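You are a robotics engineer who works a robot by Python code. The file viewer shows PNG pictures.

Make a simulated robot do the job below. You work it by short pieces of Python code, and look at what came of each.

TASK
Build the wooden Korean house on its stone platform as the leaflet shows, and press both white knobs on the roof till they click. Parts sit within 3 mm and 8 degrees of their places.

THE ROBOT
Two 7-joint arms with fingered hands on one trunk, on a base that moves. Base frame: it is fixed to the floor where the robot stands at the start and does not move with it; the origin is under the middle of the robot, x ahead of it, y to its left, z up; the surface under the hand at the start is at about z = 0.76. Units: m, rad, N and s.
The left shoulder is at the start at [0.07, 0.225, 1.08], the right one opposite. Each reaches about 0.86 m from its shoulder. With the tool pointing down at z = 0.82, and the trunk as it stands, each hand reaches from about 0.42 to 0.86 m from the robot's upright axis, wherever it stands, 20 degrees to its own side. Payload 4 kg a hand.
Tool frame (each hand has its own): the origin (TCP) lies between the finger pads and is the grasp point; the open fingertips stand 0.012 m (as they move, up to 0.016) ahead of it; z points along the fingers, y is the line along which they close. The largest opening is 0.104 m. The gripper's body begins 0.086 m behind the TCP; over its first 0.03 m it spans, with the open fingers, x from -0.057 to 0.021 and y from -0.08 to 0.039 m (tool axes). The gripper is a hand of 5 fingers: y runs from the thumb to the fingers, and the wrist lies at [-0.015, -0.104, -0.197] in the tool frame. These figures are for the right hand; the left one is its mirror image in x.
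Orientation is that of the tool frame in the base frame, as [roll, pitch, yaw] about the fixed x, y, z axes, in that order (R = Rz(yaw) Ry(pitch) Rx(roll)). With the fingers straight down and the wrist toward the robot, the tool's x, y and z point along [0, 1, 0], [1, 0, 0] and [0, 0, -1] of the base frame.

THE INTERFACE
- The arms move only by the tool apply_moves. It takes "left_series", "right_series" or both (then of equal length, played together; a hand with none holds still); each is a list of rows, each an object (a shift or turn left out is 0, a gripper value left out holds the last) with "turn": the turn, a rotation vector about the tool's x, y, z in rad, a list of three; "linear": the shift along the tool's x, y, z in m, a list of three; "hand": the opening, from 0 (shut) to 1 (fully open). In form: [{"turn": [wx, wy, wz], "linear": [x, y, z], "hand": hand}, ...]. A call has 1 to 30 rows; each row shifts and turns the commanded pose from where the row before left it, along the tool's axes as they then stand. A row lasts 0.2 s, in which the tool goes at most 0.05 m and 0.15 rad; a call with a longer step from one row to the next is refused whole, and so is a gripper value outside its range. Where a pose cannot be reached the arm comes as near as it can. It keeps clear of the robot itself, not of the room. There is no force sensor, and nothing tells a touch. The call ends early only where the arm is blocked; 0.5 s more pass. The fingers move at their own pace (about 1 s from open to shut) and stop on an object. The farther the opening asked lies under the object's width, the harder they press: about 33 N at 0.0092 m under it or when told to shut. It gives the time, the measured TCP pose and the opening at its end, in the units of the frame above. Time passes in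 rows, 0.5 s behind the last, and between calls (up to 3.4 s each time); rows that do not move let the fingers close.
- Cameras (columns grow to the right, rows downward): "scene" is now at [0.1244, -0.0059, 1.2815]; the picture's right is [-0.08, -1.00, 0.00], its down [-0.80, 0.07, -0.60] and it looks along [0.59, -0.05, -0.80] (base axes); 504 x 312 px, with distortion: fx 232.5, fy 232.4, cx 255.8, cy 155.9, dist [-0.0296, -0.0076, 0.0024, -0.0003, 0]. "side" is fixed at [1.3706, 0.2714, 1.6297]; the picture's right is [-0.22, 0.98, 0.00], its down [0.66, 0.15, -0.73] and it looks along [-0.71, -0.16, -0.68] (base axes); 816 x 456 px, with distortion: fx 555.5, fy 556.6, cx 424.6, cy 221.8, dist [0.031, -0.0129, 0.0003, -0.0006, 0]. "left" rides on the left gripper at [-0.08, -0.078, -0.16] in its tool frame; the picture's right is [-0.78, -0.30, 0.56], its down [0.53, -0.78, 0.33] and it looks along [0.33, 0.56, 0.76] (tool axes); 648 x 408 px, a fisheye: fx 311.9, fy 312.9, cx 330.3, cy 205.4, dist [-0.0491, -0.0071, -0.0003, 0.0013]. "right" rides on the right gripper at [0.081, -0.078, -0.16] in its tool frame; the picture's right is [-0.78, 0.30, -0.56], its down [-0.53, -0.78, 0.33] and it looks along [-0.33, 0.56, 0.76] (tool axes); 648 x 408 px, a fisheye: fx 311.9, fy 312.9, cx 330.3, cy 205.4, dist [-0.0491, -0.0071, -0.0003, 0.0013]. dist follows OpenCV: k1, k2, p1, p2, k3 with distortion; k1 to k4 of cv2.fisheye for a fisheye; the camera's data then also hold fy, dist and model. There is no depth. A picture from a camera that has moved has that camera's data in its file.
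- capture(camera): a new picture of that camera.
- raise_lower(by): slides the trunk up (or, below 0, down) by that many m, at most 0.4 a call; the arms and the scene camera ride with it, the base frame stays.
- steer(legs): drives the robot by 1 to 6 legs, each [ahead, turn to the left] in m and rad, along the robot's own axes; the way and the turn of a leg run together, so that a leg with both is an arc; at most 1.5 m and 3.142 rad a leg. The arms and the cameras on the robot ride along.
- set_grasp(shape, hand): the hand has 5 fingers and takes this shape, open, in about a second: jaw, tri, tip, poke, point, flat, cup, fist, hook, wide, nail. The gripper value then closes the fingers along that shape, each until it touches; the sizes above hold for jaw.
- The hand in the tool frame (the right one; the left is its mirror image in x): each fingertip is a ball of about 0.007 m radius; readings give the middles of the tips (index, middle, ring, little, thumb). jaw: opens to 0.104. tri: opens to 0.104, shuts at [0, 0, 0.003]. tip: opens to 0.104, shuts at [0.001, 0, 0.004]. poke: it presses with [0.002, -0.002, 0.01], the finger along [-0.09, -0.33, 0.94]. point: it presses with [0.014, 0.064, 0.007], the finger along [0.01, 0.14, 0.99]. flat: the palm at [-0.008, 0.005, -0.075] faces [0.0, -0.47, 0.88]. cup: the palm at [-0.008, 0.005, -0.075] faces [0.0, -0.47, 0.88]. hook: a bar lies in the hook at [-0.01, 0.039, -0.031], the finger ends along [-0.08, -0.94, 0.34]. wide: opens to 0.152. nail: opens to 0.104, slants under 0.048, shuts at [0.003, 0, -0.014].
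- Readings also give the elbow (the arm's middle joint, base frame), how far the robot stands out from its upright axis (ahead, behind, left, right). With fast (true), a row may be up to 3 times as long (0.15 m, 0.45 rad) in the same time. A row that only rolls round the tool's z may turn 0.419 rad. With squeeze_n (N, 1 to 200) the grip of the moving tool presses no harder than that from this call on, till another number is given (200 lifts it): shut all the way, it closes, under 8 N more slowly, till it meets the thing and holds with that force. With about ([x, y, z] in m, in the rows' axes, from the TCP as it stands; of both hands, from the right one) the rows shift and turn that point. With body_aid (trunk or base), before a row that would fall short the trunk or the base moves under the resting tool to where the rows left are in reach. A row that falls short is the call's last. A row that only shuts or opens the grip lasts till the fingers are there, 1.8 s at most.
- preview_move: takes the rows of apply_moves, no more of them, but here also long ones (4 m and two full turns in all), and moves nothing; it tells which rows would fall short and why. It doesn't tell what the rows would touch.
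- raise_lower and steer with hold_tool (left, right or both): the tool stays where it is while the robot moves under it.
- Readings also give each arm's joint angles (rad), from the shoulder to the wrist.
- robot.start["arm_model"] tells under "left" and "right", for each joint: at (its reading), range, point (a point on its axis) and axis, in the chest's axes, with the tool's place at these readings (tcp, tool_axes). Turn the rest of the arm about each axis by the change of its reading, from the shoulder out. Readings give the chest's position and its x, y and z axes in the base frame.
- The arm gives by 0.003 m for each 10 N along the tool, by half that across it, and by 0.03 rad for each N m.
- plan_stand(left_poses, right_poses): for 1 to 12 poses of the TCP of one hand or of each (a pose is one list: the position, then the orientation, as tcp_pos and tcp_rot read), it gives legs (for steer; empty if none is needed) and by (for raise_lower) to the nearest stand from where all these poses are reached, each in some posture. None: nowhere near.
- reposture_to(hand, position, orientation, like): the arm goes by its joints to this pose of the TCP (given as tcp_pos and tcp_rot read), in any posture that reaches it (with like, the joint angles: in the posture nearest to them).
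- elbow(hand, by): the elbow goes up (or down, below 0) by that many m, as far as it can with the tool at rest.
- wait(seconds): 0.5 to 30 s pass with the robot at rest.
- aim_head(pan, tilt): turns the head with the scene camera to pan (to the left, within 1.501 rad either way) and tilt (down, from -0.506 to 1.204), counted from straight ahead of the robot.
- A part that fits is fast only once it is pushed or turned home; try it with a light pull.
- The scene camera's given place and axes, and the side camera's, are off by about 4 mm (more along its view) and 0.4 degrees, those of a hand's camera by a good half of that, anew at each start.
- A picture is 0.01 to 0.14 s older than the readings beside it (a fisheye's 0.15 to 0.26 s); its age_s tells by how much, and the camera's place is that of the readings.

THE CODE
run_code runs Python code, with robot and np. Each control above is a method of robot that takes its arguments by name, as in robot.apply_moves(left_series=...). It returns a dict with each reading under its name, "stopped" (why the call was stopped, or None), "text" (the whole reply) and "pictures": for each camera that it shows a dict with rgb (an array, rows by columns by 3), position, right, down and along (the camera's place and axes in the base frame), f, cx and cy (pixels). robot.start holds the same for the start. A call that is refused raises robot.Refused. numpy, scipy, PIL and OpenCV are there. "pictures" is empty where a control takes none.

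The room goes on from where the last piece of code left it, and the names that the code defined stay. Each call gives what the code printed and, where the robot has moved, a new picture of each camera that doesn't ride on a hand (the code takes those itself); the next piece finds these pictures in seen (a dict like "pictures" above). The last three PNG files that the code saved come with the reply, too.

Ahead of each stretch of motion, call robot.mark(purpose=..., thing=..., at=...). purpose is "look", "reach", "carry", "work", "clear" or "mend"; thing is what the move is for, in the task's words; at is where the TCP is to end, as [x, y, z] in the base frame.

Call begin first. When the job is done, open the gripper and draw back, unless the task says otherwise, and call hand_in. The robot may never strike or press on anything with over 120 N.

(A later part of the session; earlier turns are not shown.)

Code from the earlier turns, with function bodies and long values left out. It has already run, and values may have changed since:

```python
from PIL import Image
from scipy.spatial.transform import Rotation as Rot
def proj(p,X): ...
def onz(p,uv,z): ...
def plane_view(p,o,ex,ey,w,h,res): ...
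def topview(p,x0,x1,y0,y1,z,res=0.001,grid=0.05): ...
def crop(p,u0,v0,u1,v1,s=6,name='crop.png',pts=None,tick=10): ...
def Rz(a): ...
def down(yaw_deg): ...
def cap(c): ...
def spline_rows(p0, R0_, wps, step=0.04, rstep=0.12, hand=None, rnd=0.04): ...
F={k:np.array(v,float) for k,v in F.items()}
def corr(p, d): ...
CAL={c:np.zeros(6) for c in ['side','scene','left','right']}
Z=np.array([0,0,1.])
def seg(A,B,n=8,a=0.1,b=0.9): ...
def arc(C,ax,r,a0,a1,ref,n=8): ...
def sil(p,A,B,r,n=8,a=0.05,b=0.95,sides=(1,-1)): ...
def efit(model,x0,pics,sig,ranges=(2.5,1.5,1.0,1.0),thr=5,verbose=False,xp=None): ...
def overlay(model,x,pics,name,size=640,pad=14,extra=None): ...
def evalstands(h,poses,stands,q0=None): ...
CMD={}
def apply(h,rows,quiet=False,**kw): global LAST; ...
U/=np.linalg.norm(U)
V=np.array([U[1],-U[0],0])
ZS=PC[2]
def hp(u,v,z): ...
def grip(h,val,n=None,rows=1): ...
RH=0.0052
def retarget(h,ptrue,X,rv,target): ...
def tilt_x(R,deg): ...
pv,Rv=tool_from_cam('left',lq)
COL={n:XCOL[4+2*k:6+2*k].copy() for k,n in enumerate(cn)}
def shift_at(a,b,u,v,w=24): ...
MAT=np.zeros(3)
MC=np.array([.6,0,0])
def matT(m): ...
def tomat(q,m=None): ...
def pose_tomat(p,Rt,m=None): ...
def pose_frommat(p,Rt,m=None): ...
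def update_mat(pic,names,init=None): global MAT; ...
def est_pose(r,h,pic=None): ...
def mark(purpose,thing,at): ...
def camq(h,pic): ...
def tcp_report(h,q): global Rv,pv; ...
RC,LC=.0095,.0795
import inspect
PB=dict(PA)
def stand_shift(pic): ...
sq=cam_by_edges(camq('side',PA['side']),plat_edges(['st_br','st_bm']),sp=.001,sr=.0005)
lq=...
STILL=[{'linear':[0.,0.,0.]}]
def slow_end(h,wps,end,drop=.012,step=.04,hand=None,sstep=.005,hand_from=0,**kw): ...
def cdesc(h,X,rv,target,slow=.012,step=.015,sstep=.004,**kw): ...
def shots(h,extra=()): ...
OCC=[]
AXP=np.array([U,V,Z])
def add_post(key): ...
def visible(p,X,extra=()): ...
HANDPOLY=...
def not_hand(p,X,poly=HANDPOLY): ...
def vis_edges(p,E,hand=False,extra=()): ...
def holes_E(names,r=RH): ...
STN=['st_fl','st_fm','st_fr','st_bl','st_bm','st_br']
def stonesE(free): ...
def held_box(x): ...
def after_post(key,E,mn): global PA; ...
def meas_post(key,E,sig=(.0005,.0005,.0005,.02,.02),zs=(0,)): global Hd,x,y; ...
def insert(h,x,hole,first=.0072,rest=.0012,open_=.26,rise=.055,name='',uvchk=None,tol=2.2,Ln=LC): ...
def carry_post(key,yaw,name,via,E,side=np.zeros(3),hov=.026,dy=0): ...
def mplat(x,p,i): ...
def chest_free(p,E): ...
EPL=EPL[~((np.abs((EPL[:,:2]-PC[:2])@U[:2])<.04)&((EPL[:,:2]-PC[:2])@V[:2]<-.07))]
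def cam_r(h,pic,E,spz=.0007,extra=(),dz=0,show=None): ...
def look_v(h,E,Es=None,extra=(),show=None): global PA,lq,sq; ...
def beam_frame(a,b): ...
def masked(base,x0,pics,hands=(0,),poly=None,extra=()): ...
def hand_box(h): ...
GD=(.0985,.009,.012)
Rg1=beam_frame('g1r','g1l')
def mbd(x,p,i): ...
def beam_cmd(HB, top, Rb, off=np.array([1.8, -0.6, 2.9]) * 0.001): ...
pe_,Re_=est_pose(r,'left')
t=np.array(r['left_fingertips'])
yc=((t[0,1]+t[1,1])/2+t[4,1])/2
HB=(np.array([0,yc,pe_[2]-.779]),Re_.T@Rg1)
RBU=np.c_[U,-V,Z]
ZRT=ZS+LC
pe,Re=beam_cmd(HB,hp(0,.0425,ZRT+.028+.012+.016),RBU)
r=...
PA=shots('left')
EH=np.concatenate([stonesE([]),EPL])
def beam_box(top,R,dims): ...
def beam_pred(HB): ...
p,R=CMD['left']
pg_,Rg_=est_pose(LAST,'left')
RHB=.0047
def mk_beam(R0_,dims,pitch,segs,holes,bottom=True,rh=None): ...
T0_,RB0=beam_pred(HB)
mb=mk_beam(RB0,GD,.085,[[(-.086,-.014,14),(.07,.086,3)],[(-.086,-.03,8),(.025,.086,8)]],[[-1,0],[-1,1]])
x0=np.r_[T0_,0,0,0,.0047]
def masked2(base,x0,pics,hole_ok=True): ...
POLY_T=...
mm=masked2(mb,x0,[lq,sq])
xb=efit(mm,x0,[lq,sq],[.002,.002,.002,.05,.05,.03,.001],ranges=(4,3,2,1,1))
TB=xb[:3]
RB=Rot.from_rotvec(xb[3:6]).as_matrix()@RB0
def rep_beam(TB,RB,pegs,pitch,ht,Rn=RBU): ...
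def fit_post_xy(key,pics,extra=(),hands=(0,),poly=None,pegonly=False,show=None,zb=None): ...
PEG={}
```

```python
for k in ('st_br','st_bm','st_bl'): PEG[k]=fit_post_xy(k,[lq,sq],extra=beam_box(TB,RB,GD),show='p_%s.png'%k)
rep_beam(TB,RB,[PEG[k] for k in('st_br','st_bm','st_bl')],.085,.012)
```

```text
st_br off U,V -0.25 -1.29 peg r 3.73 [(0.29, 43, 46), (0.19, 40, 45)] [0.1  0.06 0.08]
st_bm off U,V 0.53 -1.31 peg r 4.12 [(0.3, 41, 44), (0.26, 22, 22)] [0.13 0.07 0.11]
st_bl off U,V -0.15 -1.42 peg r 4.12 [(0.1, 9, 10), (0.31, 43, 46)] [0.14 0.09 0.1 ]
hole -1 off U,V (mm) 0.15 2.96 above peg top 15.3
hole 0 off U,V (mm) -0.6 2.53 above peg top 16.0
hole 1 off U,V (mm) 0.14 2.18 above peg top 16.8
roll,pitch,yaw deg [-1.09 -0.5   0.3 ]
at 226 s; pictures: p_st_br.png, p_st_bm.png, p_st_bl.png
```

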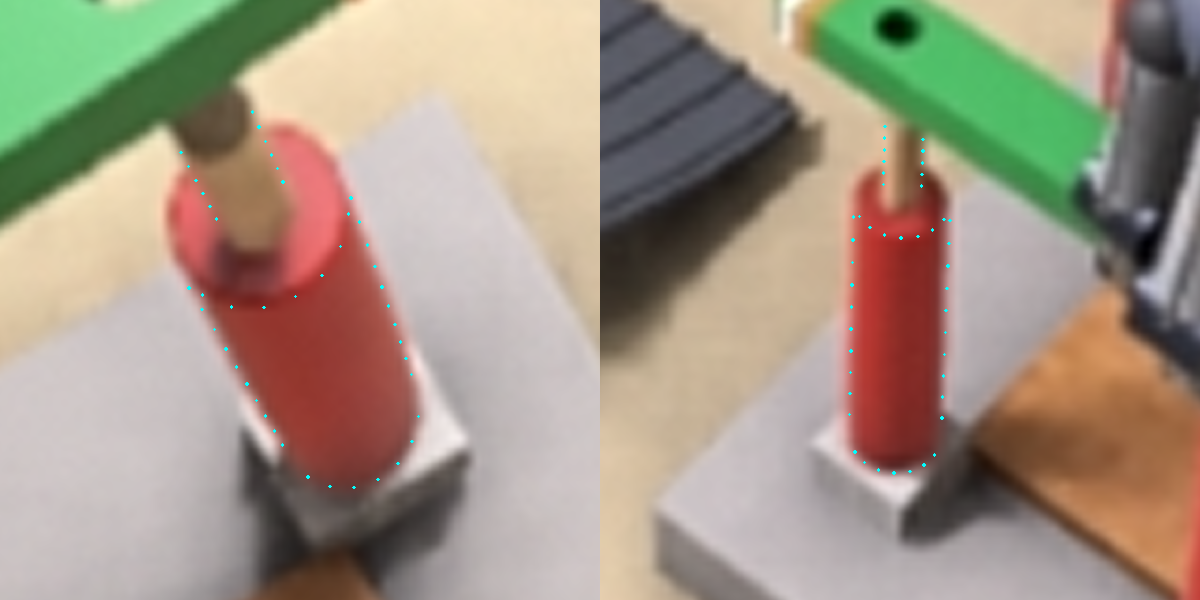

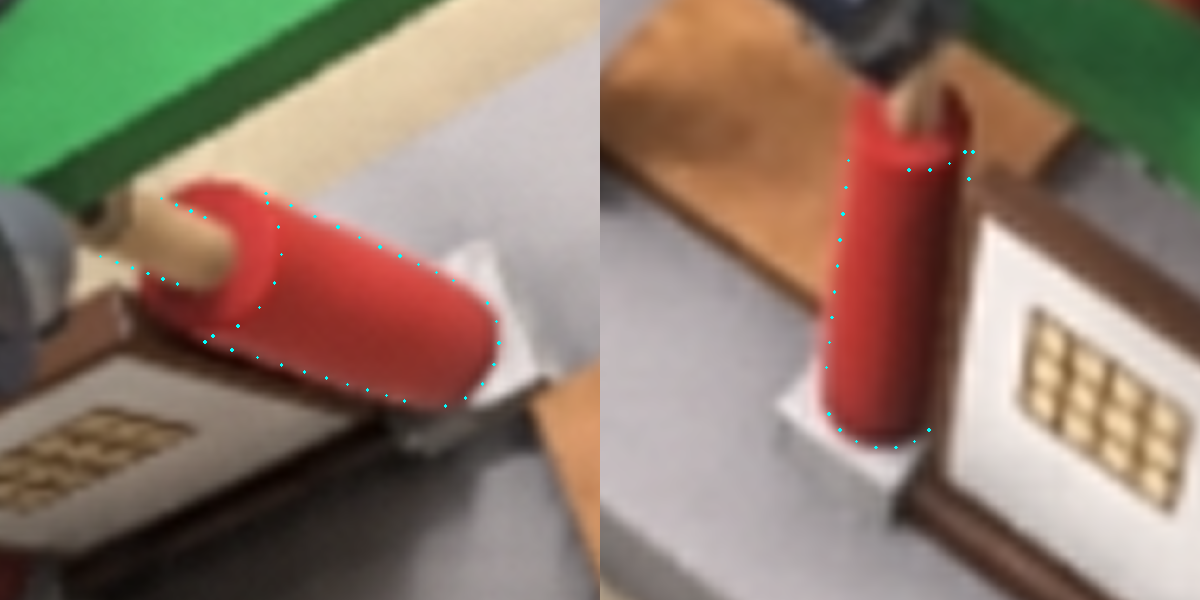

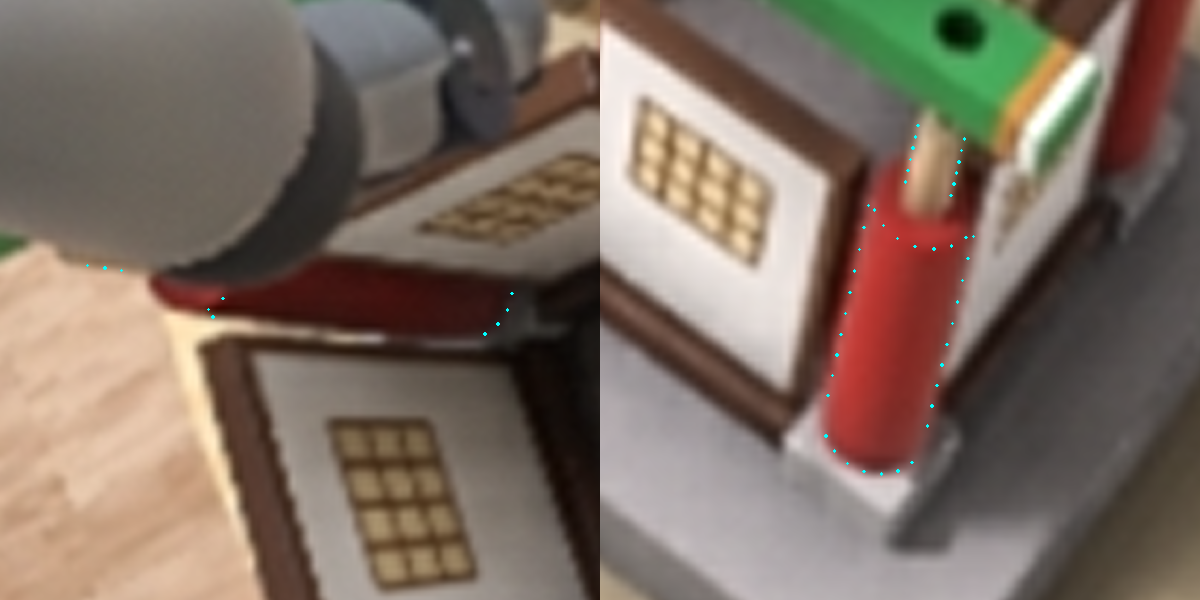

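```python
def peg_target(pegs,pitch,Rn=RBU):
    js=[j for j,q in zip((-1,0,1),pegs) if q is not None];Q=np.array([q for q in pegs if q is not None]);js=np.array(js)
    c=Q.mean(0)-Rn[:,0]*js.mean()*pitch;yaw=np.sum(js*((Q-c)@Rn[:,1]))/np.sum(js**2)/pitch
    return c,Rz(yaw)@Rn
def meas_beam(h,mk,dims,pitch,pegs,E=None,sig=(.0007,.0007,.0007,.02,.02,.01),Rn=RBU,ranges=(3,2,1,1),poly=None,size=700):
    global TB,RB,HB,mm,xb
    pg_,Rg_=est_pose(LAST,h)
    look_v(h,EH if E is None else E,extra=beam_box(pg_+Rg_@HB[0],Rg_@HB[1],dims))
    T0,R0b=beam_pred(HB);base=mk(R0b);x0=np.r_[T0,0,0,0];ms=[]
    for i,p in enumerate([lq,sq]):
        E_=base(x0,p,i);ok=visible(p,E_[:,:3])
        if i==0 and h=='left': ok&=not_hand(p,E_[:,:3],POLY_T if poly is None else poly)
        ms.append(ok)
    mm=lambda x,p,i: base(x,p,i)[ms[i]]
    xb=efit(mm,x0,[lq,sq],sig,ranges=ranges);print('beam fit',(xb-x0).round(4),efit.rms)
    TB=xb[:3];RB=Rot.from_rotvec(xb[3:6]).as_matrix()@R0b;HB=(Rv.T@(TB-pv),Rv.T@RB)
    rep_beam(TB,RB,pegs,pitch,dims[2],Rn);overlay(mm,xb,[lq,sq],'o.png',size=size,pad=25)
RHB=.0044
mkG=lambda R_: mk_beam(R_,GD,.085,[[(-.086,-.014,14),(.07,.086,3)],[(-.086,-.03,8),(.025,.086,8)]],[[-1,0],[-1,1]])
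HB=(Rv.T@(TB-pv),Rv.T@RB)
pegsB=[PEG[k]+V*.0002 for k in('st_br','st_bm','st_bl')]
cB,RtB=peg_target(pegsB,.085)
def beam_go(h,c,Rt,ht,gap,**kw):
    return cdesc(h,TB-RB[:,2]*ht,Rot.from_matrix(RB@Rt.T).as_rotvec(),c+Z*gap,**kw)
beam_go('left',cB,RtB,.012,.004)
meas_beam('left',mkG,GD,.085,pegsB)
```

```text
t 227.2 cmd [0.8524 0.2501 0.9312] dev(mm) [ 1.9 -0.8  2.7] rot(mrad) [-2.  3. -2.] open 0.0114 stopped None q [0.24, 0.98, 0.14, 1.12, 1.18, -1.04, -0.49]
left tcp shift [ 1.2 -0.7  0.9] turn [ 0.3 -0.7 -1.1] [(0.1, 79, 93)]
side cam shift [ 0.1 -0.3  0.1] turn [-0.1 -0.  -0. ] [(0.1, 67, 78)]
tcp [0.8555 0.2486 0.9348] minus cmd (mm) [ 3.1 -1.5  3.6] [-2.3  2.2 -0.8]
beam fit [-0.0002  0.0001  0.0005  0.0025  0.0023  0.0002] [(0.19, 67, 69), (0.19, 70, 72)]
hole -1 off U,V (mm) 1.36 -0.19 above peg top 4.8
hole 0 off U,V (mm) 0.62 0.13 above peg top 5.1
hole 1 off U,V (mm) 1.36 0.51 above peg top 5.4
roll,pitch,yaw deg [ 0.53 -0.21 -0.19]
at 227 s; pictures: scene, side, o.png
```

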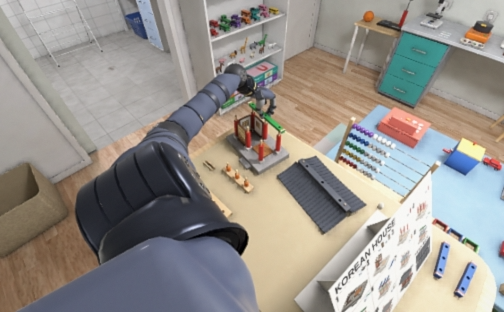

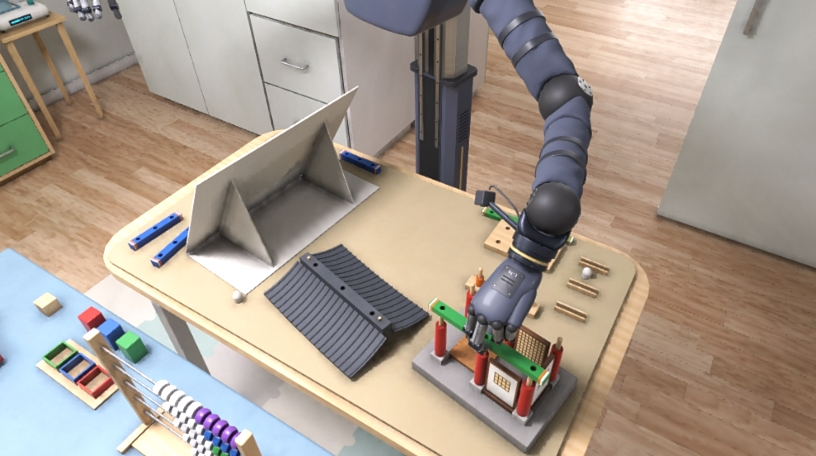

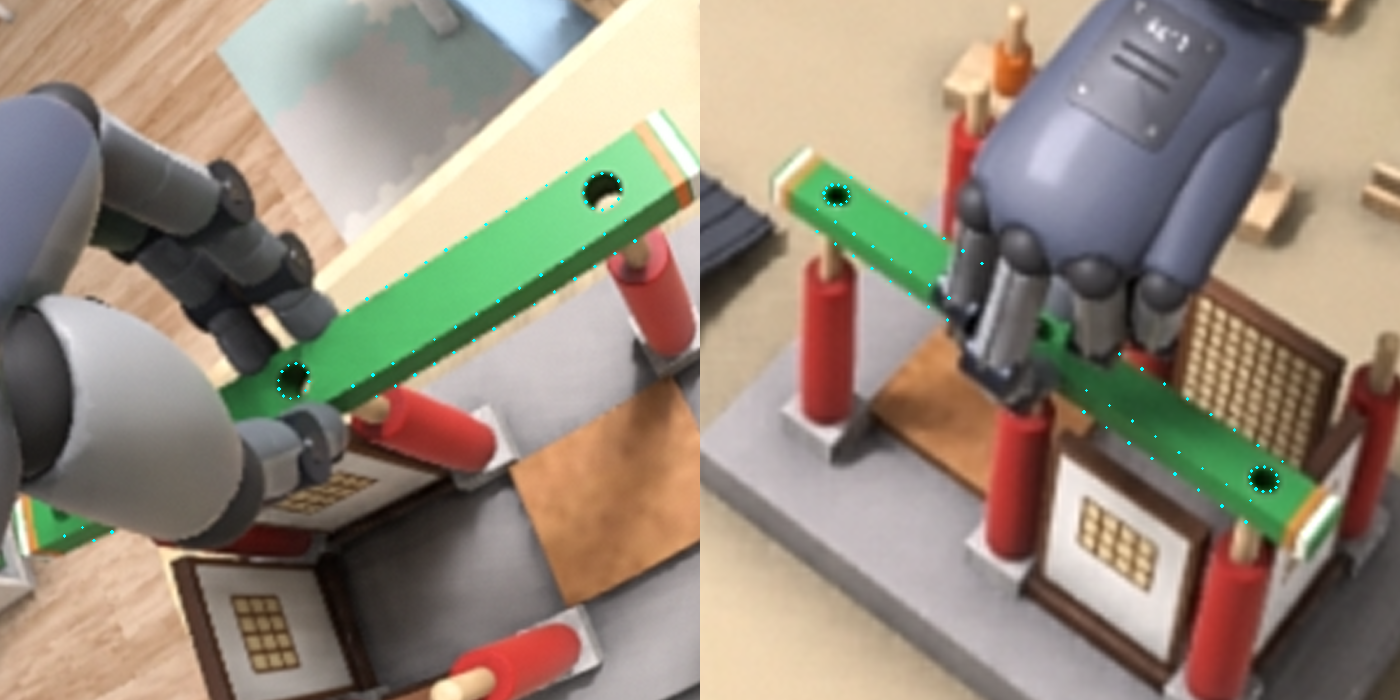

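```python
def insert_beam(h,c,Rt,ht,plen,name,chk,first=.007,rest=.001,open_=.27,rise=.04,tol=2.5,n=None,step2=.005):
    p,R=CMD[h];ref=PA[h];dz0=(est_pose(LAST,h)[0]-p)[2]
    bot=TB-RB[:,2]*ht;gap=bot[2]-c[2]
    p1,R1=retarget(h,pv,bot,Rot.from_matrix(RB@Rt.T).as_rotvec()*.7,np.r_[c[:2],bot[2]-.0015])
    p2=p1-Z*(gap-.0015+first)
    uv=proj(lq,np.array(chk))
    def check(r,pc):
        dz=(est_pose(r,h)[0]-pc)[2]-dz0;pic=cap(h);s=[shift_at(ref['rgb'],pic['rgb'],int(u),int(v),10) for u,v in uv];print('extra dz',round(dz*1000,1),'shift px',s);check.pic=pic
        return dz<.0018 and all(q is not None and np.hypot(*q[0])<tol for q in s)
    r=apply(h,spline_rows(p,R,[(p1,R1)],step=.003,rstep=.03,rnd=0)+spline_rows(p1,R1,[(p2,R1)],step=.0035,rnd=0))
    if not check(r,p2): print('NOT ON');return False
    p3=p2-Z*(plen-first-rest)
    r=apply(h,spline_rows(p2,R1,[(p3,R1)],step=step2,rnd=0))
    dz=(est_pose(r,h)[0]-p3)[2]-dz0;print('extra dz',round(dz*1000,1))
    if dz>.003: print('NOT DOWN');return False
    mark('clear',name,p3+Z*rise)
    apply(h,[{'hand':open_}]+spline_rows(p3,R1,[(p3+Z*.008,R1)],step=.008,rnd=0)+spline_rows(p3+Z*.008,R1,[(p3+Z*rise,R1)],step=.02,rnd=0)+STILL)
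    return True
ok=insert_beam('left',cB,RtB,.012,.028,'green beam, back row',[TB-RB[:,0]*.093])
PA=shots('left');update_mat(PA['side'],['g2l','g2m','g2r','rf_l','rf_m','rf_r','b1m','b2m','b3m']);stand_shift(PA['side'])
Image.fromarray(PA['left']['rgb']).resize((1296,816),Image.BICUBIC).save('l.png')
crop(PA['side'],400,230,640,450,s=4,name='s.png')
```

```text
t 228.5 cmd [0.8517 0.2493 0.9191] dev(mm) [ 2.1 -1.4  2.4] rot(mrad) [-6.  3.  5.] open 0.0115 stopped None q [0.23, 0.96, 0.14, 1.11, 1.18, -1.01, -0.49]
extra dz -0.3 shift px [([-0.4699999988079071, -1.0099999904632568], 0.949)]
t 230.0 cmd [0.8517 0.2493 0.8991] dev(mm) [ 2.9 -1.1  3.4] rot(mrad) [-5.  1.  3.] open 0.0115 stopped None q [0.24, 0.93, 0.13, 1.06, 1.18, -0.98, -0.54]
extra dz 0.7
t 232.4 cmd [0.8517 0.2493 0.9391] dev(mm) [ 1.5 -0.3  2.6] rot(mrad) [-4.  2.  5.] open 0.0267 stopped None q [0.22, 0.98, 0.16, 1.15, 1.18, -1.05, -0.46]
mat [4.8 1.  3.2] n 6 off {'g2r': [-0.4, 0.4], 'b2m': [-0.0, 1.0], 'b3m': [0.0, 0.8]}
stand moved (mm) [[28.7, -0.8], [21.6, 2.8], [33.8, 22.2]]
at 232 s; pictures: scene, side, l.png, s.png
```

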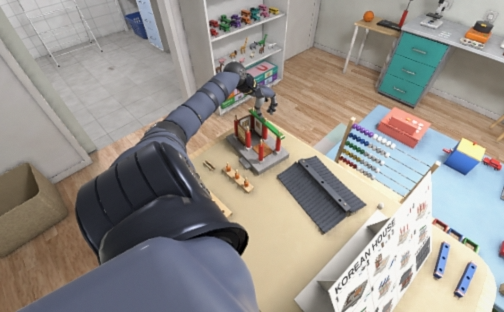

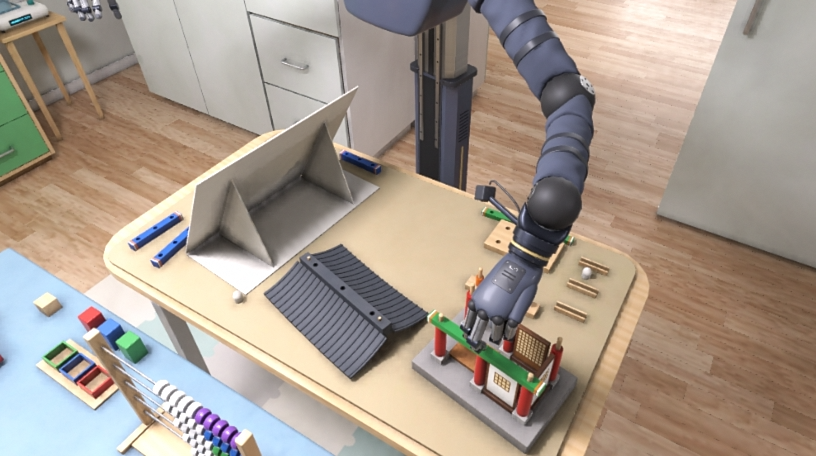

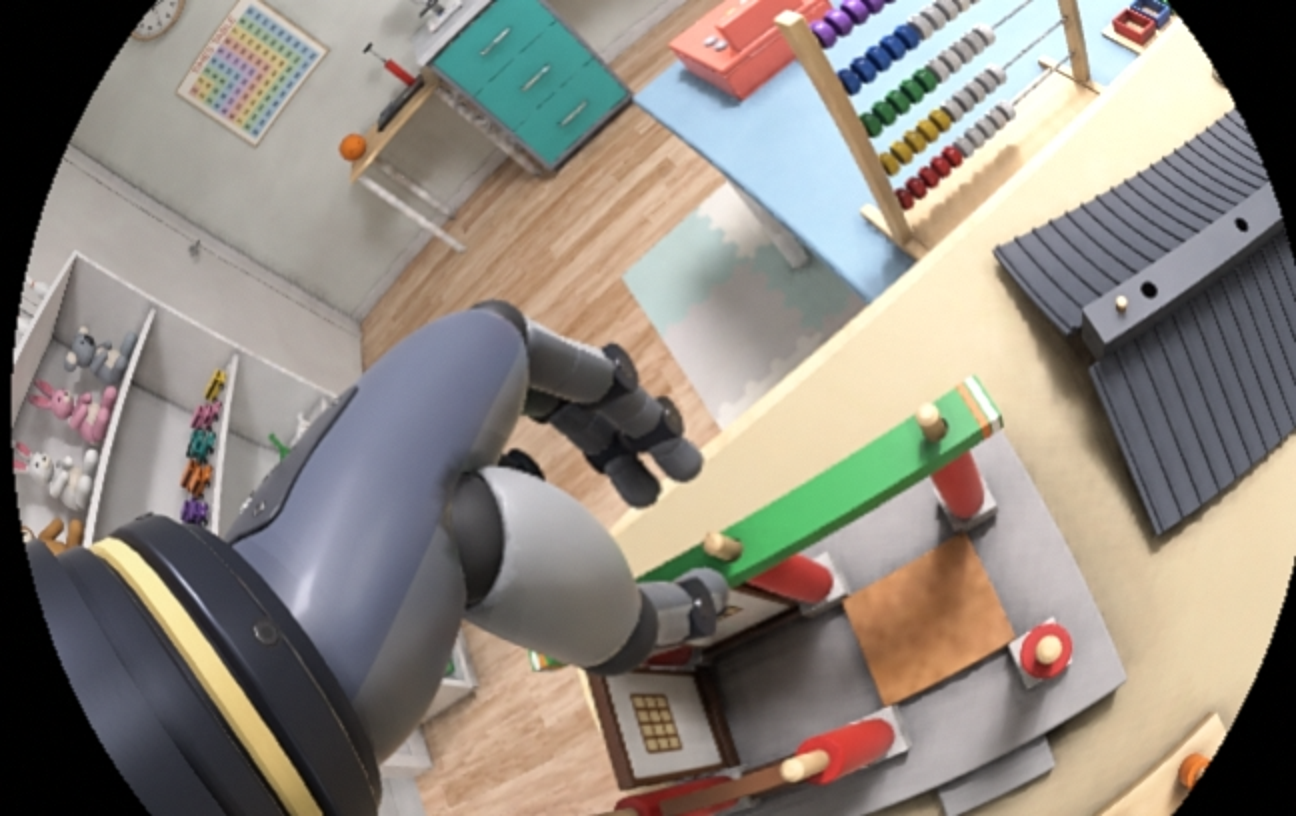

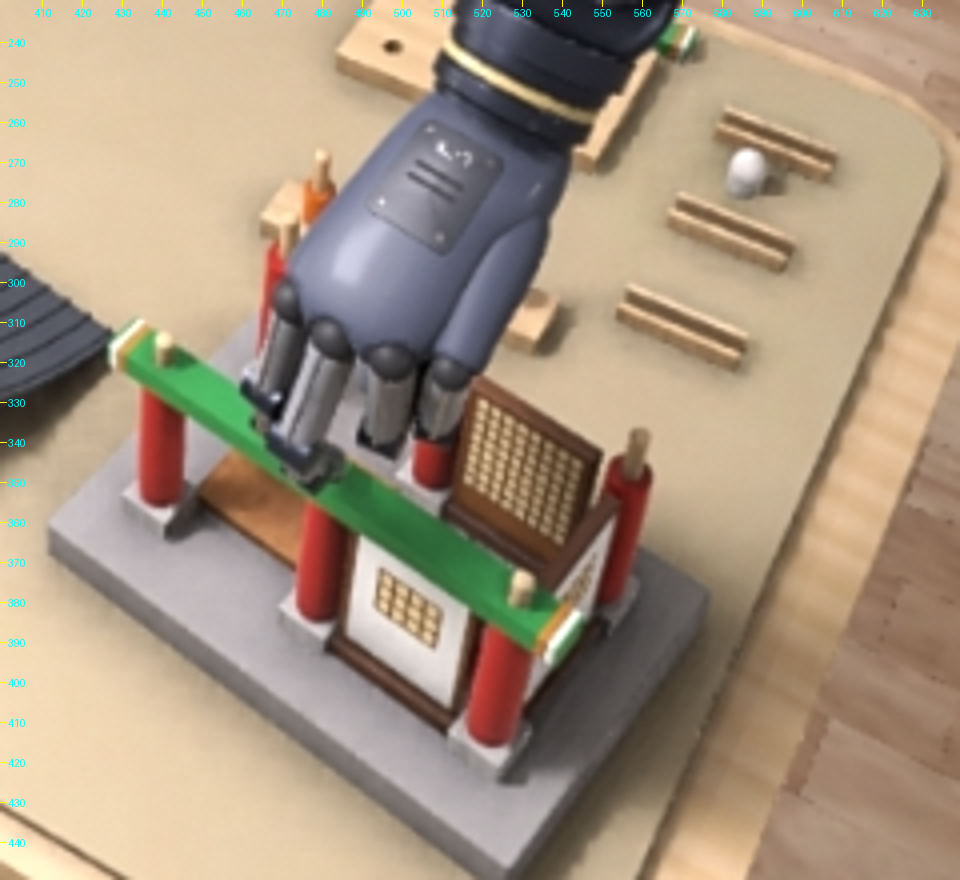

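```python
def update_mat_E(pic,E,extra=()):
    global MAT
    q0=corr(pic,CAL['side']);s=tomat(q0);E=vis_edges(s,E,False,extra)
    def m(x,p,i):
        R,t=matT(x);return np.c_[(E[:,:3]-MC)@R.T+MC+t,E[:,3:]@R.T]
    x=efit(m,MAT.copy(),[q0],[.002,.002,.003],ranges=(2,1.5,1,1))
    for h in CMD: CMD[h]=pose_tomat(*pose_frommat(*CMD[h]),x)
    MAT=x;print('mat',(x*1000).round(1),efit.rms)
OCC.append((hp(0,.0425,ZRT+.006),AXP,np.array([.0985,.0095,.0065])))
update_mat_E(PA['side'],EH,hand_box('left'))
look_v('left',EH)
def check_beam(top,Rn,mk,h='left',poly=None,name='o.png'):
    base=mk(Rn);x0=np.r_[top,0,0,0];ms=[];keep=list(OCC);OCC[:]=[o for o in OCC if np.linalg.norm(o[0][:2]-top[:2])>.001 or abs(o[0][2]-top[2])>.012]
    for i,p in enumerate([lq,sq]):
        E_=base(x0,p,i);ok=visible(p,E_[:,:3],() if i==0 else hand_box(h))
        if i==0 and h=='left': ok&=not_hand(p,E_[:,:3],HANDPOLY)
        ms.append(ok)
    OCC[:]=keep;m=lambda x,p,i: base(x,p,i)[ms[i]]
    x=efit(m,x0,[lq,sq],[.002,.002,.003,.02,.02,.02],ranges=(3,2,1,1));d=x[:3]-top
    print('seat off U,V,z (mm)',np.round([d@U*1000,d@V*1000,d[2]*1000],1),'rot deg',np.degrees(Rn.T@x[3:]).round(2),efit.rms);overlay(m,x,[lq,sq],name,size=600,pad=20);return x
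mkG2=lambda R_: mk_beam(R_,GD,.085,[[(-.075,-.014,14)],[(-.075,-.03,8),(.025,.075,8)]],[[],[]])
xs=check_beam(hp(0,.0425,ZRT+.012),RBU,mkG2)
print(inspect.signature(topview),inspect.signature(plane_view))
Rg2=beam_frame('g2r','g2l');print(np.degrees(np.arctan2(-Rg2[0,0],Rg2[1,0])),F['g2m'])
for uv in[(484,243.5),(547.5,268),(564.5,242),(503,220)]:
    X=onz(sq,np.array(uv),.7813).ravel();print(X.round(4),((X-F['g2m'])@Rg2*1000).round(1))
crop(PB['side'],470,190,590,280,s=10,name='s.png')
```

```text
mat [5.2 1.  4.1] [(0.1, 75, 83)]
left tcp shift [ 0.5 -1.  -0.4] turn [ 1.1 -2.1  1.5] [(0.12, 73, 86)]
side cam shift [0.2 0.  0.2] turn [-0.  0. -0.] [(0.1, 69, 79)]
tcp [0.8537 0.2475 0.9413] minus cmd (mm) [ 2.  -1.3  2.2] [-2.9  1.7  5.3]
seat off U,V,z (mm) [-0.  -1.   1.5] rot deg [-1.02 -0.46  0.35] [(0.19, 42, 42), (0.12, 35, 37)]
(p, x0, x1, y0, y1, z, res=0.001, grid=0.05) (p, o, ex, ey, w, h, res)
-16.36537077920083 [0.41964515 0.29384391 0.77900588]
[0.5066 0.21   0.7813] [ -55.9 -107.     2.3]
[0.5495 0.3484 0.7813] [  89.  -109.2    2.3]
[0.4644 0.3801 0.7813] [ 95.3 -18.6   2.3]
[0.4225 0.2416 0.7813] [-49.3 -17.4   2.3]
at 232 s; pictures: o.png, s.png
```

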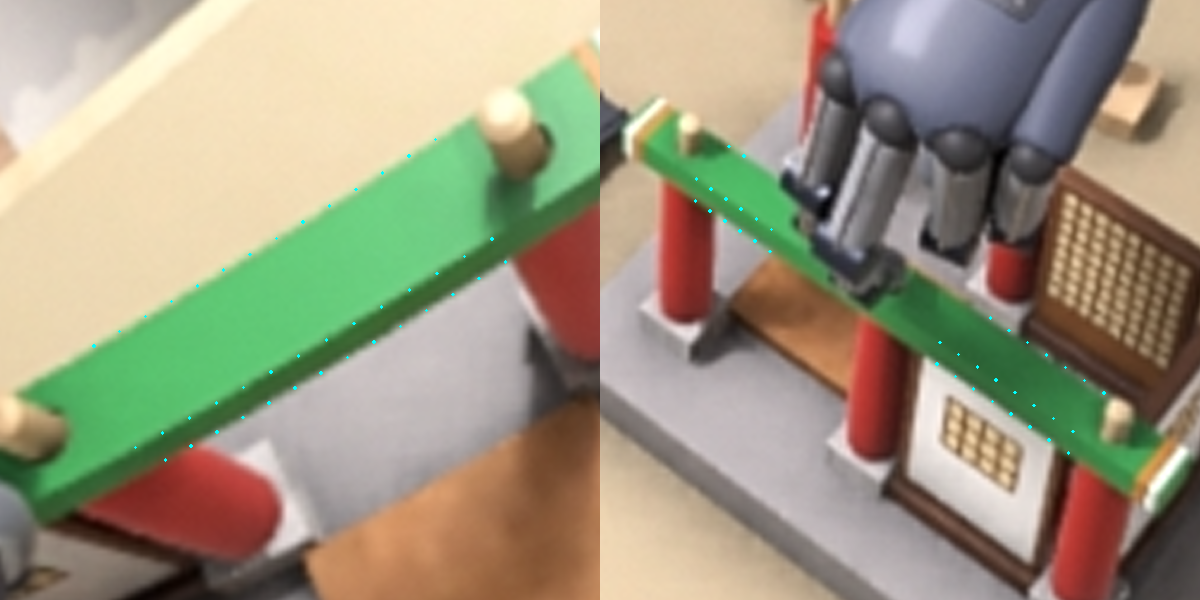

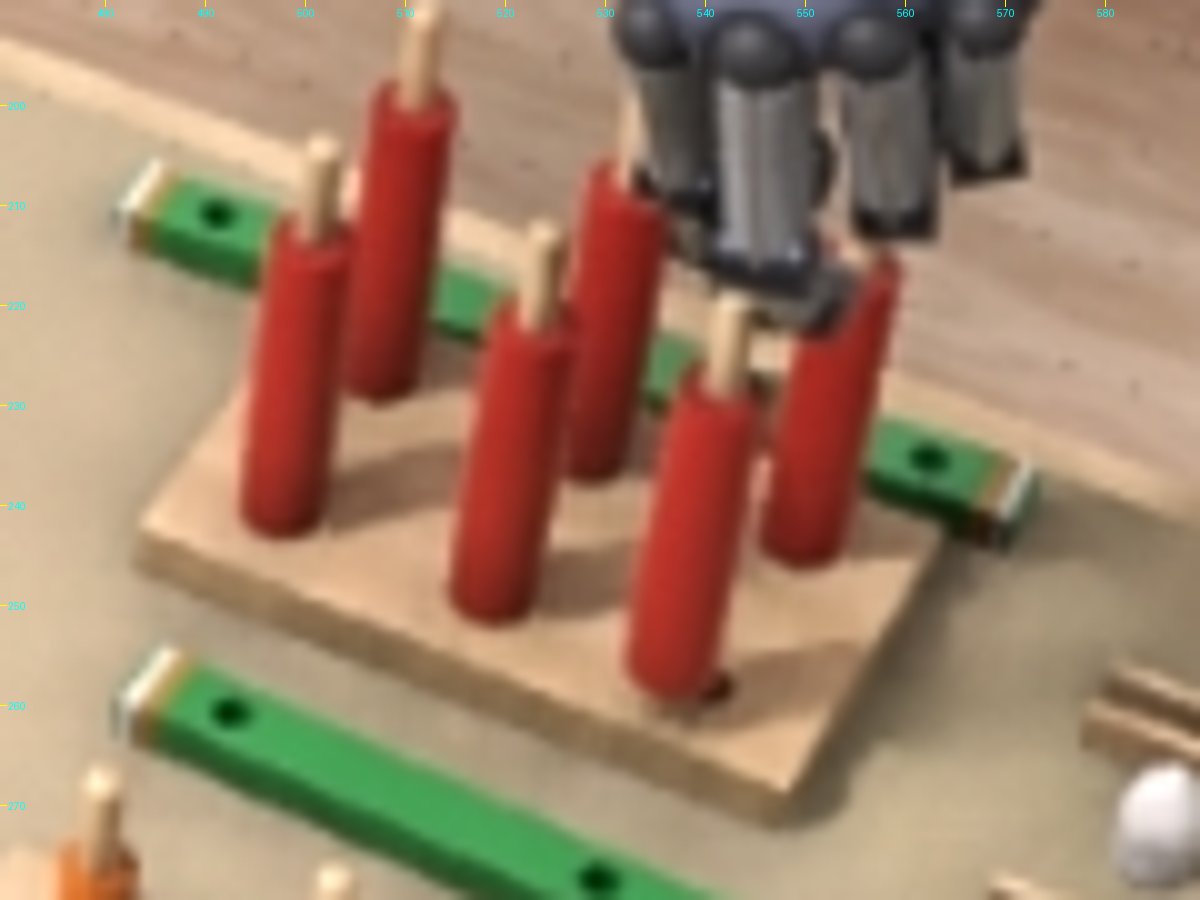

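```python
def yaw_of(a,b):
    R=beam_frame(a,b);return np.degrees(np.arctan2(-R[0,0],R[1,0]))
for k in('b1','b2','b3','g3'): print(k,F[k+'m'].round(3),yaw_of(k+'a',k+'b'))
print('roof',yaw_of('rf_r','rf_l'))
def wrap(a,c): return (a-c+90)%180-90+c
Rg2=beam_frame('g2r','g2l')
ZG=ZRT+.012
PL_={'g2end':(F['g2m']-Rg2[:,0]*.07+Z*.004,-16.4),'front_end':(hp(-.07,-.0425,ZG+.005),-28),'front_hi':(hp(-.07,-.0425,ZG+.05),-28),
 'or1':(np.array([.6228,.216,.8]),-10),'or3':(np.array([.6548,.3106,.8]),-10),'orL':(hp(.085,0,.95),-10),'orR':(hp(-.085,0,.95),-10),
 'knob2':(np.array([.54,.424,.785]),0),'kL':(hp(.105,0,1.0),0),'b3':(F['b3m']+Z*.002,wrap(yaw_of('b3a','b3b'),-20)),'xL':(hp(.085,0,.93),62),'xM':(hp(0,0,.93),62),'xR':(hp(-.085,0,.93),62),
 'roof':(F['rf_m'],wrap(yaw_of('rf_r','rf_l'),-30)),'roofP':(hp(0,0,1.0),-28)}
PR_={'b1':(F['b1m']+Z*.002,wrap(yaw_of('b1a','b1b'),70)),'b2':(F['b2m']+Z*.002,wrap(yaw_of('b2a','b2b'),70)),'b3':PL_['b3'],'g3':(F['g3m']+Z*.004,wrap(yaw_of('g3a','g3b'),40)),
 'xL':PL_['xL'],'xM':PL_['xM'],'xR':PL_['xR'],'ridge':(hp(0,0,.96),-28),'front':(hp(0,-.0425,.92),-28),'knob1':(np.array([.759,-.244,.785]),30),'kR':(hp(-.105,0,1.0),40),'roof':PL_['roof'],'roofP':PL_['roofP'],'g2end':PL_['g2end']}
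stands=[(x,y,d,z) for x in(.0,.05,.095,.15,.2) for y in(-.0425,.03,.1) for d in(-30,-15,0,15,30,45) for z in(1.2,1.29,1.38)]
def tab(h,PP,stands):
    m,Q,P=evalstands(h,[(p,down(y)) for p,y in PP.values()],stands,LAST[h+'_joint angles'] if h=='left' else [.3,.6,-.4,1.3,-.5,-1.1,0]);return m
mL=tab('left',PL_,stands);mR=tab('right',PR_,stands)
print(list(PL_));print(list(PR_))
np.set_printoptions(linewidth=250,suppress=True)
for i,s in enumerate(stands):
    if s[0]==.095 and s[1]==-.0425 and s[3]==1.29: print(s,'\n L',mL[i].clip(-1).round(2),'\n R',mR[i].clip(-1).round(2))
sc=(mL>.08).sum(1)+(mR>.08).sum(1)
for i in np.argsort(-sc)[:10]: print(stands[i],sc[i],'\n L',mL[i].clip(-1).round(2),'\n R',mR[i].clip(-1).round(2))
```

```text
b1 [ 0.646 -0.447  0.785] 81.95431036613556
b2 [ 0.614 -0.512  0.785] 69.6154180061025
b3 [ 0.271 -0.146  0.785] 155.858178125211
g3 [ 0.308 -0.42   0.779] 77.24239599452619
roof -32.44371639246889
['g2end', 'front_end', 'front_hi', 'or1', 'or3', 'orL', 'orR', 'knob2', 'kL', 'b3', 'xL', 'xM', 'xR', 'roof', 'roofP']
['b1', 'b2', 'b3', 'g3', 'xL', 'xM', 'xR', 'ridge', 'front', 'knob1', 'kR', 'roof', 'roofP', 'g2end']
(0.095, -0.0425, -30, 1.29) 
 L [0.19 0.89 0.82 0.63 0.75 0.61 0.79 0.56 0.65 0.51 0.56 0.34 0.44 0.9  0.92] 
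 R [-0.85 -0.72  0.46  0.86 -1.   -1.   -1.   -1.   -1.   -0.71 -1.   -1.   -1.   -1.  ]
(0.095, -0.0425, -15, 1.29) 
 L [0.34 1.03 0.95 0.72 0.95 0.42 0.91 0.73 0.46 0.56 0.34 0.46 0.4  0.85 0.76] 
 R [-0.39 -0.28  0.41  0.77 -1.   -1.   -1.   -1.   -1.   -0.1  -1.   -1.   -1.   -1.  ]
(0.095, -0.0425, 0, 1.29) 
 L [ 0.4   0.8   0.88  0.88  0.96 -0.21  0.85  0.95 -0.06  0.52 -0.17  0.27  0.37  0.59  0.44] 
 R [-0.11  0.06  0.37 -1.   -1.   -1.   -1.   -1.   -1.    0.41 -1.    0.28 -1.   -1.  ]
(0.095, -0.0425, 15, 1.29) 
 L [ 0.5   0.42  0.52  0.79  0.71 -0.62  0.46  0.95 -0.56  0.48 -0.66 -0.32 -0.16  0.13 -0.1 ] 
 R [ 0.31  0.32  0.34  0.31 -1.   -0.82 -0.31 -1.   -1.    0.73  0.45  0.49 -1.   -0.16]
(0.095, -0.0425, 30, 1.29) 
 L [ 0.65 -0.17 -0.04  0.54  0.3  -1.   -0.29  0.7  -1.    0.45 -1.   -1.   -1.   -1.   -0.61] 
 R [-1.    0.33  0.33  0.25 -0.85 -0.15  0.54 -0.45 -0.46  0.91  0.75  0.49 -0.39  0.12]
(0.095, -0.0425, 45, 1.29) 
 L [ 0.75 -1.   -1.    0.17 -0.36 -1.   -1.    0.3  -1.    0.43 -1.   -1.   -1.   -1.   -1.  ] 
 R [ 0.31  0.13  0.23  0.21 -0.31  0.4   0.88  0.03  0.01  0.78  0.68  0.5   0.14  0.18]
(0.2, 0.1, 15, 1.2) 28 
 L [0.04 0.78 0.81 0.53 0.59 0.73 0.65 0.33 0.72 0.16 0.36 0.26 0.23 0.15 0.74] 
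 R [0.43 0.2  0.1  0.16 0.32 0.69 0.83 0.23 0.2  0.86 0.68 0.32 0.23 0.14]
(0.2, 0.1, 15, 1.29) 27 
 L [0.33 0.71 0.75 0.7  0.81 0.64 0.6  0.58 0.67 0.18 0.26 0.31 0.23 0.08 0.71] 
 R [-0.02 -1.    0.38  0.24  0.12  0.63  0.84  0.31  0.29  0.97  0.72  0.51  0.25  0.23]
(0.2, -0.0425, 30, 1.2) 24 
 L [ 0.16  0.65  0.67  0.72  0.88 -0.25  0.55  0.76 -0.32  0.41 -0.17  0.22  0.24  0.21  0.37] 
 R [ 0.4   0.37  0.17  0.09 -0.12  0.66  0.79  0.24  0.21  0.55  0.63  0.24  0.19 -0.33]
(0.15, 0.1, 15, 1.2) 24 
 L [ 0.12  0.68  0.7   0.69  0.78  0.37  0.54  0.46  0.35  0.1  -0.04  0.19  0.14  0.04  0.6 ] 
 R [ 0.14 -0.3   0.02  0.21 -0.09  0.57  0.84  0.32  0.3   1.02  0.73  0.35  0.32  0.14]
(0.2, 0.03, 15, 1.2) 24 
 L [0.01 0.87 0.83 0.49 0.62 0.68 0.77 0.43 0.66 0.35 0.38 0.21 0.02 0.35 0.83] 
 R [ 0.52  0.46  0.12  0.13 -0.1   0.5   0.75  0.11  0.07  0.74  0.71  0.28  0.12  0.  ]
(0.2, 0.03, 15, 1.29) 24 
 L [0.3  0.83 0.87 0.71 0.84 0.57 0.74 0.67 0.61 0.38 0.31 0.34 0.18 0.29 0.81] 
 R [ 0.51 -1.    0.38  0.22 -0.31  0.44  0.69  0.04 -0.25  0.97  0.72  0.45  0.09  0.07]
(0.15, 0.03, 15, 1.29) 23 
 L [ 0.37  0.72  0.76  0.77  0.85  0.12  0.63  0.8   0.18  0.34 -0.19  0.14  0.27  0.18  0.52] 
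 R [ 0.25  0.11  0.32  0.27 -0.69  0.04  0.62 -0.23 -0.88  0.9   0.72  0.48 -0.49  0.1 ]
(0.2, -0.0425, 0, 1.29) 23 
 L [0.21 0.8  0.72 0.56 0.75 0.79 0.74 0.72 0.83 0.57 0.46 0.35 0.26 0.71 0.9 ] 
 R [ 0.68  0.67  0.42  0.29 -1.   -1.    0.09 -1.   -1.    0.87  0.22  0.36 -1.   -1.  ]
(0.2, 0.03, 0, 1.29) 23 
 L [0.26 0.75 0.67 0.54 0.67 0.91 0.73 0.57 0.84 0.35 0.39 0.29 0.19 0.57 0.89] 
 R [ 0.37  0.29  0.33  0.33 -1.   -1.    0.35 -1.   -1.    0.91  0.44  0.44 -1.    0.03]
(0.2, 0.1, 15, 1.38) 23 
 L [ 0.66  0.63  0.67  0.64  0.72  0.42  0.54  0.87  0.52  0.04 -0.32  0.17  0.13 -0.85  0.64] 
 R [-0.43 -0.65  0.44  0.35 -0.16  0.5   0.74  0.26  0.19  0.63  0.8   0.63  0.3   0.26]
at 232 s; pictures: none, as the robot has not moved
```

```python
yaw2=yaw_of('g2r','g2l');Rg=tilt_x(down(yaw2),-3)
pg=F['g2m']-Rg2[:,0]*.072;pg[2]=.7842;pg=pg-np.array([1.6,-1.0,3.2])*1e-3
mark('reach','green beam, front row',pg)
p,R=CMD['left']
r=slow_end('left',[(p+np.array([-.04,0,.012]),R),(np.array([.66,.24,.95]),R),(np.r_[pg[:2]+[.02,0],.86],Rg)],(pg,Rg),drop=.02,hand=.30)
print(r['left_fingertips'])
TRAY={k:np.r_[v[:2],.7813] for k,v in COL.items()}
Etr=np.concatenate([arc(v,Z,RH,0,330,U,12) for v in TRAY.values()]+[holes_E(['b3a','b3m','b3b'],.0044)[:0]])
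look_v('left',Etr,Es=EH,show='cam.png')
base=mk_beam(Rg2,GD,.085,[[(-.088,.088,24)],[(-.03,.088,12)]],[[-1,0,1],[0,1]])
x0=np.r_[F['g2m'],0,0,0];mm=masked(base,x0,[lq,sq],extra=hand_box('left'),poly=HANDPOLY)
xb=efit(mm,x0,[lq,sq],[.002,.002,.0005,.003,.003,.02],ranges=(3,2,1,1));print((xb-x0).round(4),efit.rms,'in tool',(Rv.T@(xb[:3]-pv)*1000).round(1))
overlay(mm,xb,[lq,sq],'o.png',size=700,pad=30)
```

```text
t 236.5 cmd [0.3978 0.2258 0.781 ] dev(mm) [ 2.4 -1.1  3.5] rot(mrad) [-10.   2.   2.] open 0.0287 stopped None q [-1.09, -0.01, 0.53, 2.11, 0.91, -0.49, -0.55]
[[-0.0087, 0.0221, 0.0037], [0.0087, 0.0218, 0.0042], [0.0248, -0.0069, -0.0547], [0.0363, -0.0072, -0.0613], [0.0002, -0.0233, 0.004]]
Traceback (most recent call last):
  File "code130", line 9, in <module>
    look_v('left',Etr,Es=EH,show='cam.png')
    ~~~~~~^^^^^^^^^^^^^^^^^^^^^^^^^^^^^^^^^
  File "code115", line 21, in look_v
    lq=cam_r(h,PA[h],E,extra=extra,show=show or ('cam.png' if look_v.show else None))
  File "code115", line 15, in cam_r
    if show: overlay(m2,x,[q],show,size=900)
             ~~~~~~~^^^^^^^^^^^^^^^^^^^^^^^^
  File "code13", line 51, in overlay
    al=np.r_[uv,ue];lo=al.min(0)-pad;hi=al.max(0)+pad;c=(lo+hi)/2;w=(hi-lo).max();s=size/w
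                       ~~~~~~^^^
ValueError: zero-size array to reduction operation minimum which has no identity
at 236 s; pictures: scene, side
```

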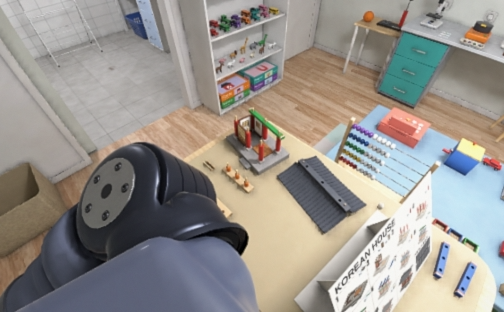

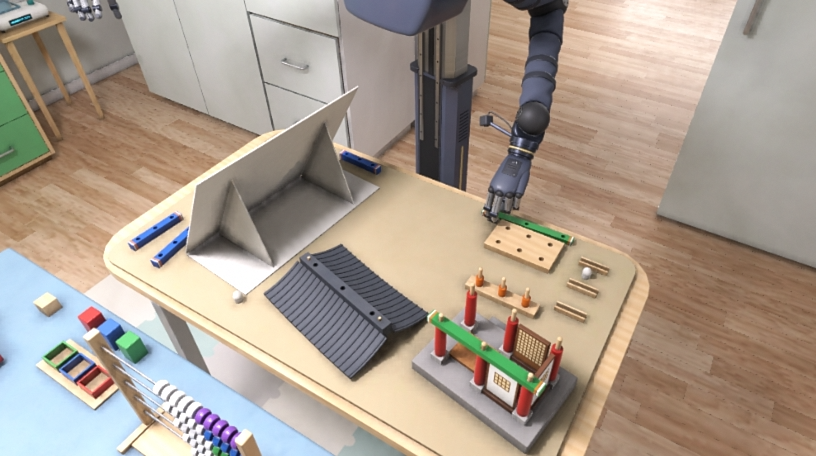

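```python
PA=shots('left');lq=camq('left',PA['left']);sq=camq('side',PA['side']);tcp_report('left',lq)
base=mk_beam(Rg2,GD,.085,[[(-.088,.088,24)],[(-.03,.088,12)]],[[-1,0,1],[0,1]])
x0=np.r_[F['g2m'],0,0,0];mm=masked(base,x0,[lq,sq],extra=hand_box('left'),poly=HANDPOLY)
xb=efit(mm,x0,[lq,sq],[.002,.002,.0005,.003,.003,.02],ranges=(3,2,1,1));print((xb-x0).round(4),efit.rms,'in tool',(Rv.T@(xb[:3]-pv)*1000).round(1))
overlay(mm,xb,[lq,sq],'o.png',size=700,pad=30)
Image.fromarray(PA['left']['rgb']).resize((1296,816),Image.BICUBIC).save('l.png')
```

```text
tcp [0.399  0.2253 0.7834] minus cmd (mm) [ 1.2 -0.5  2.4] [-8.7 -0.4  3.1]
[-0.0002  0.0015 -0.0007 -0.0042  0.0011  0.0082] [(0.18, 23, 25), (0.21, 57, 59)] in tool [73.  -0.2  4.5]
at 236 s; pictures: o.png, l.png
```

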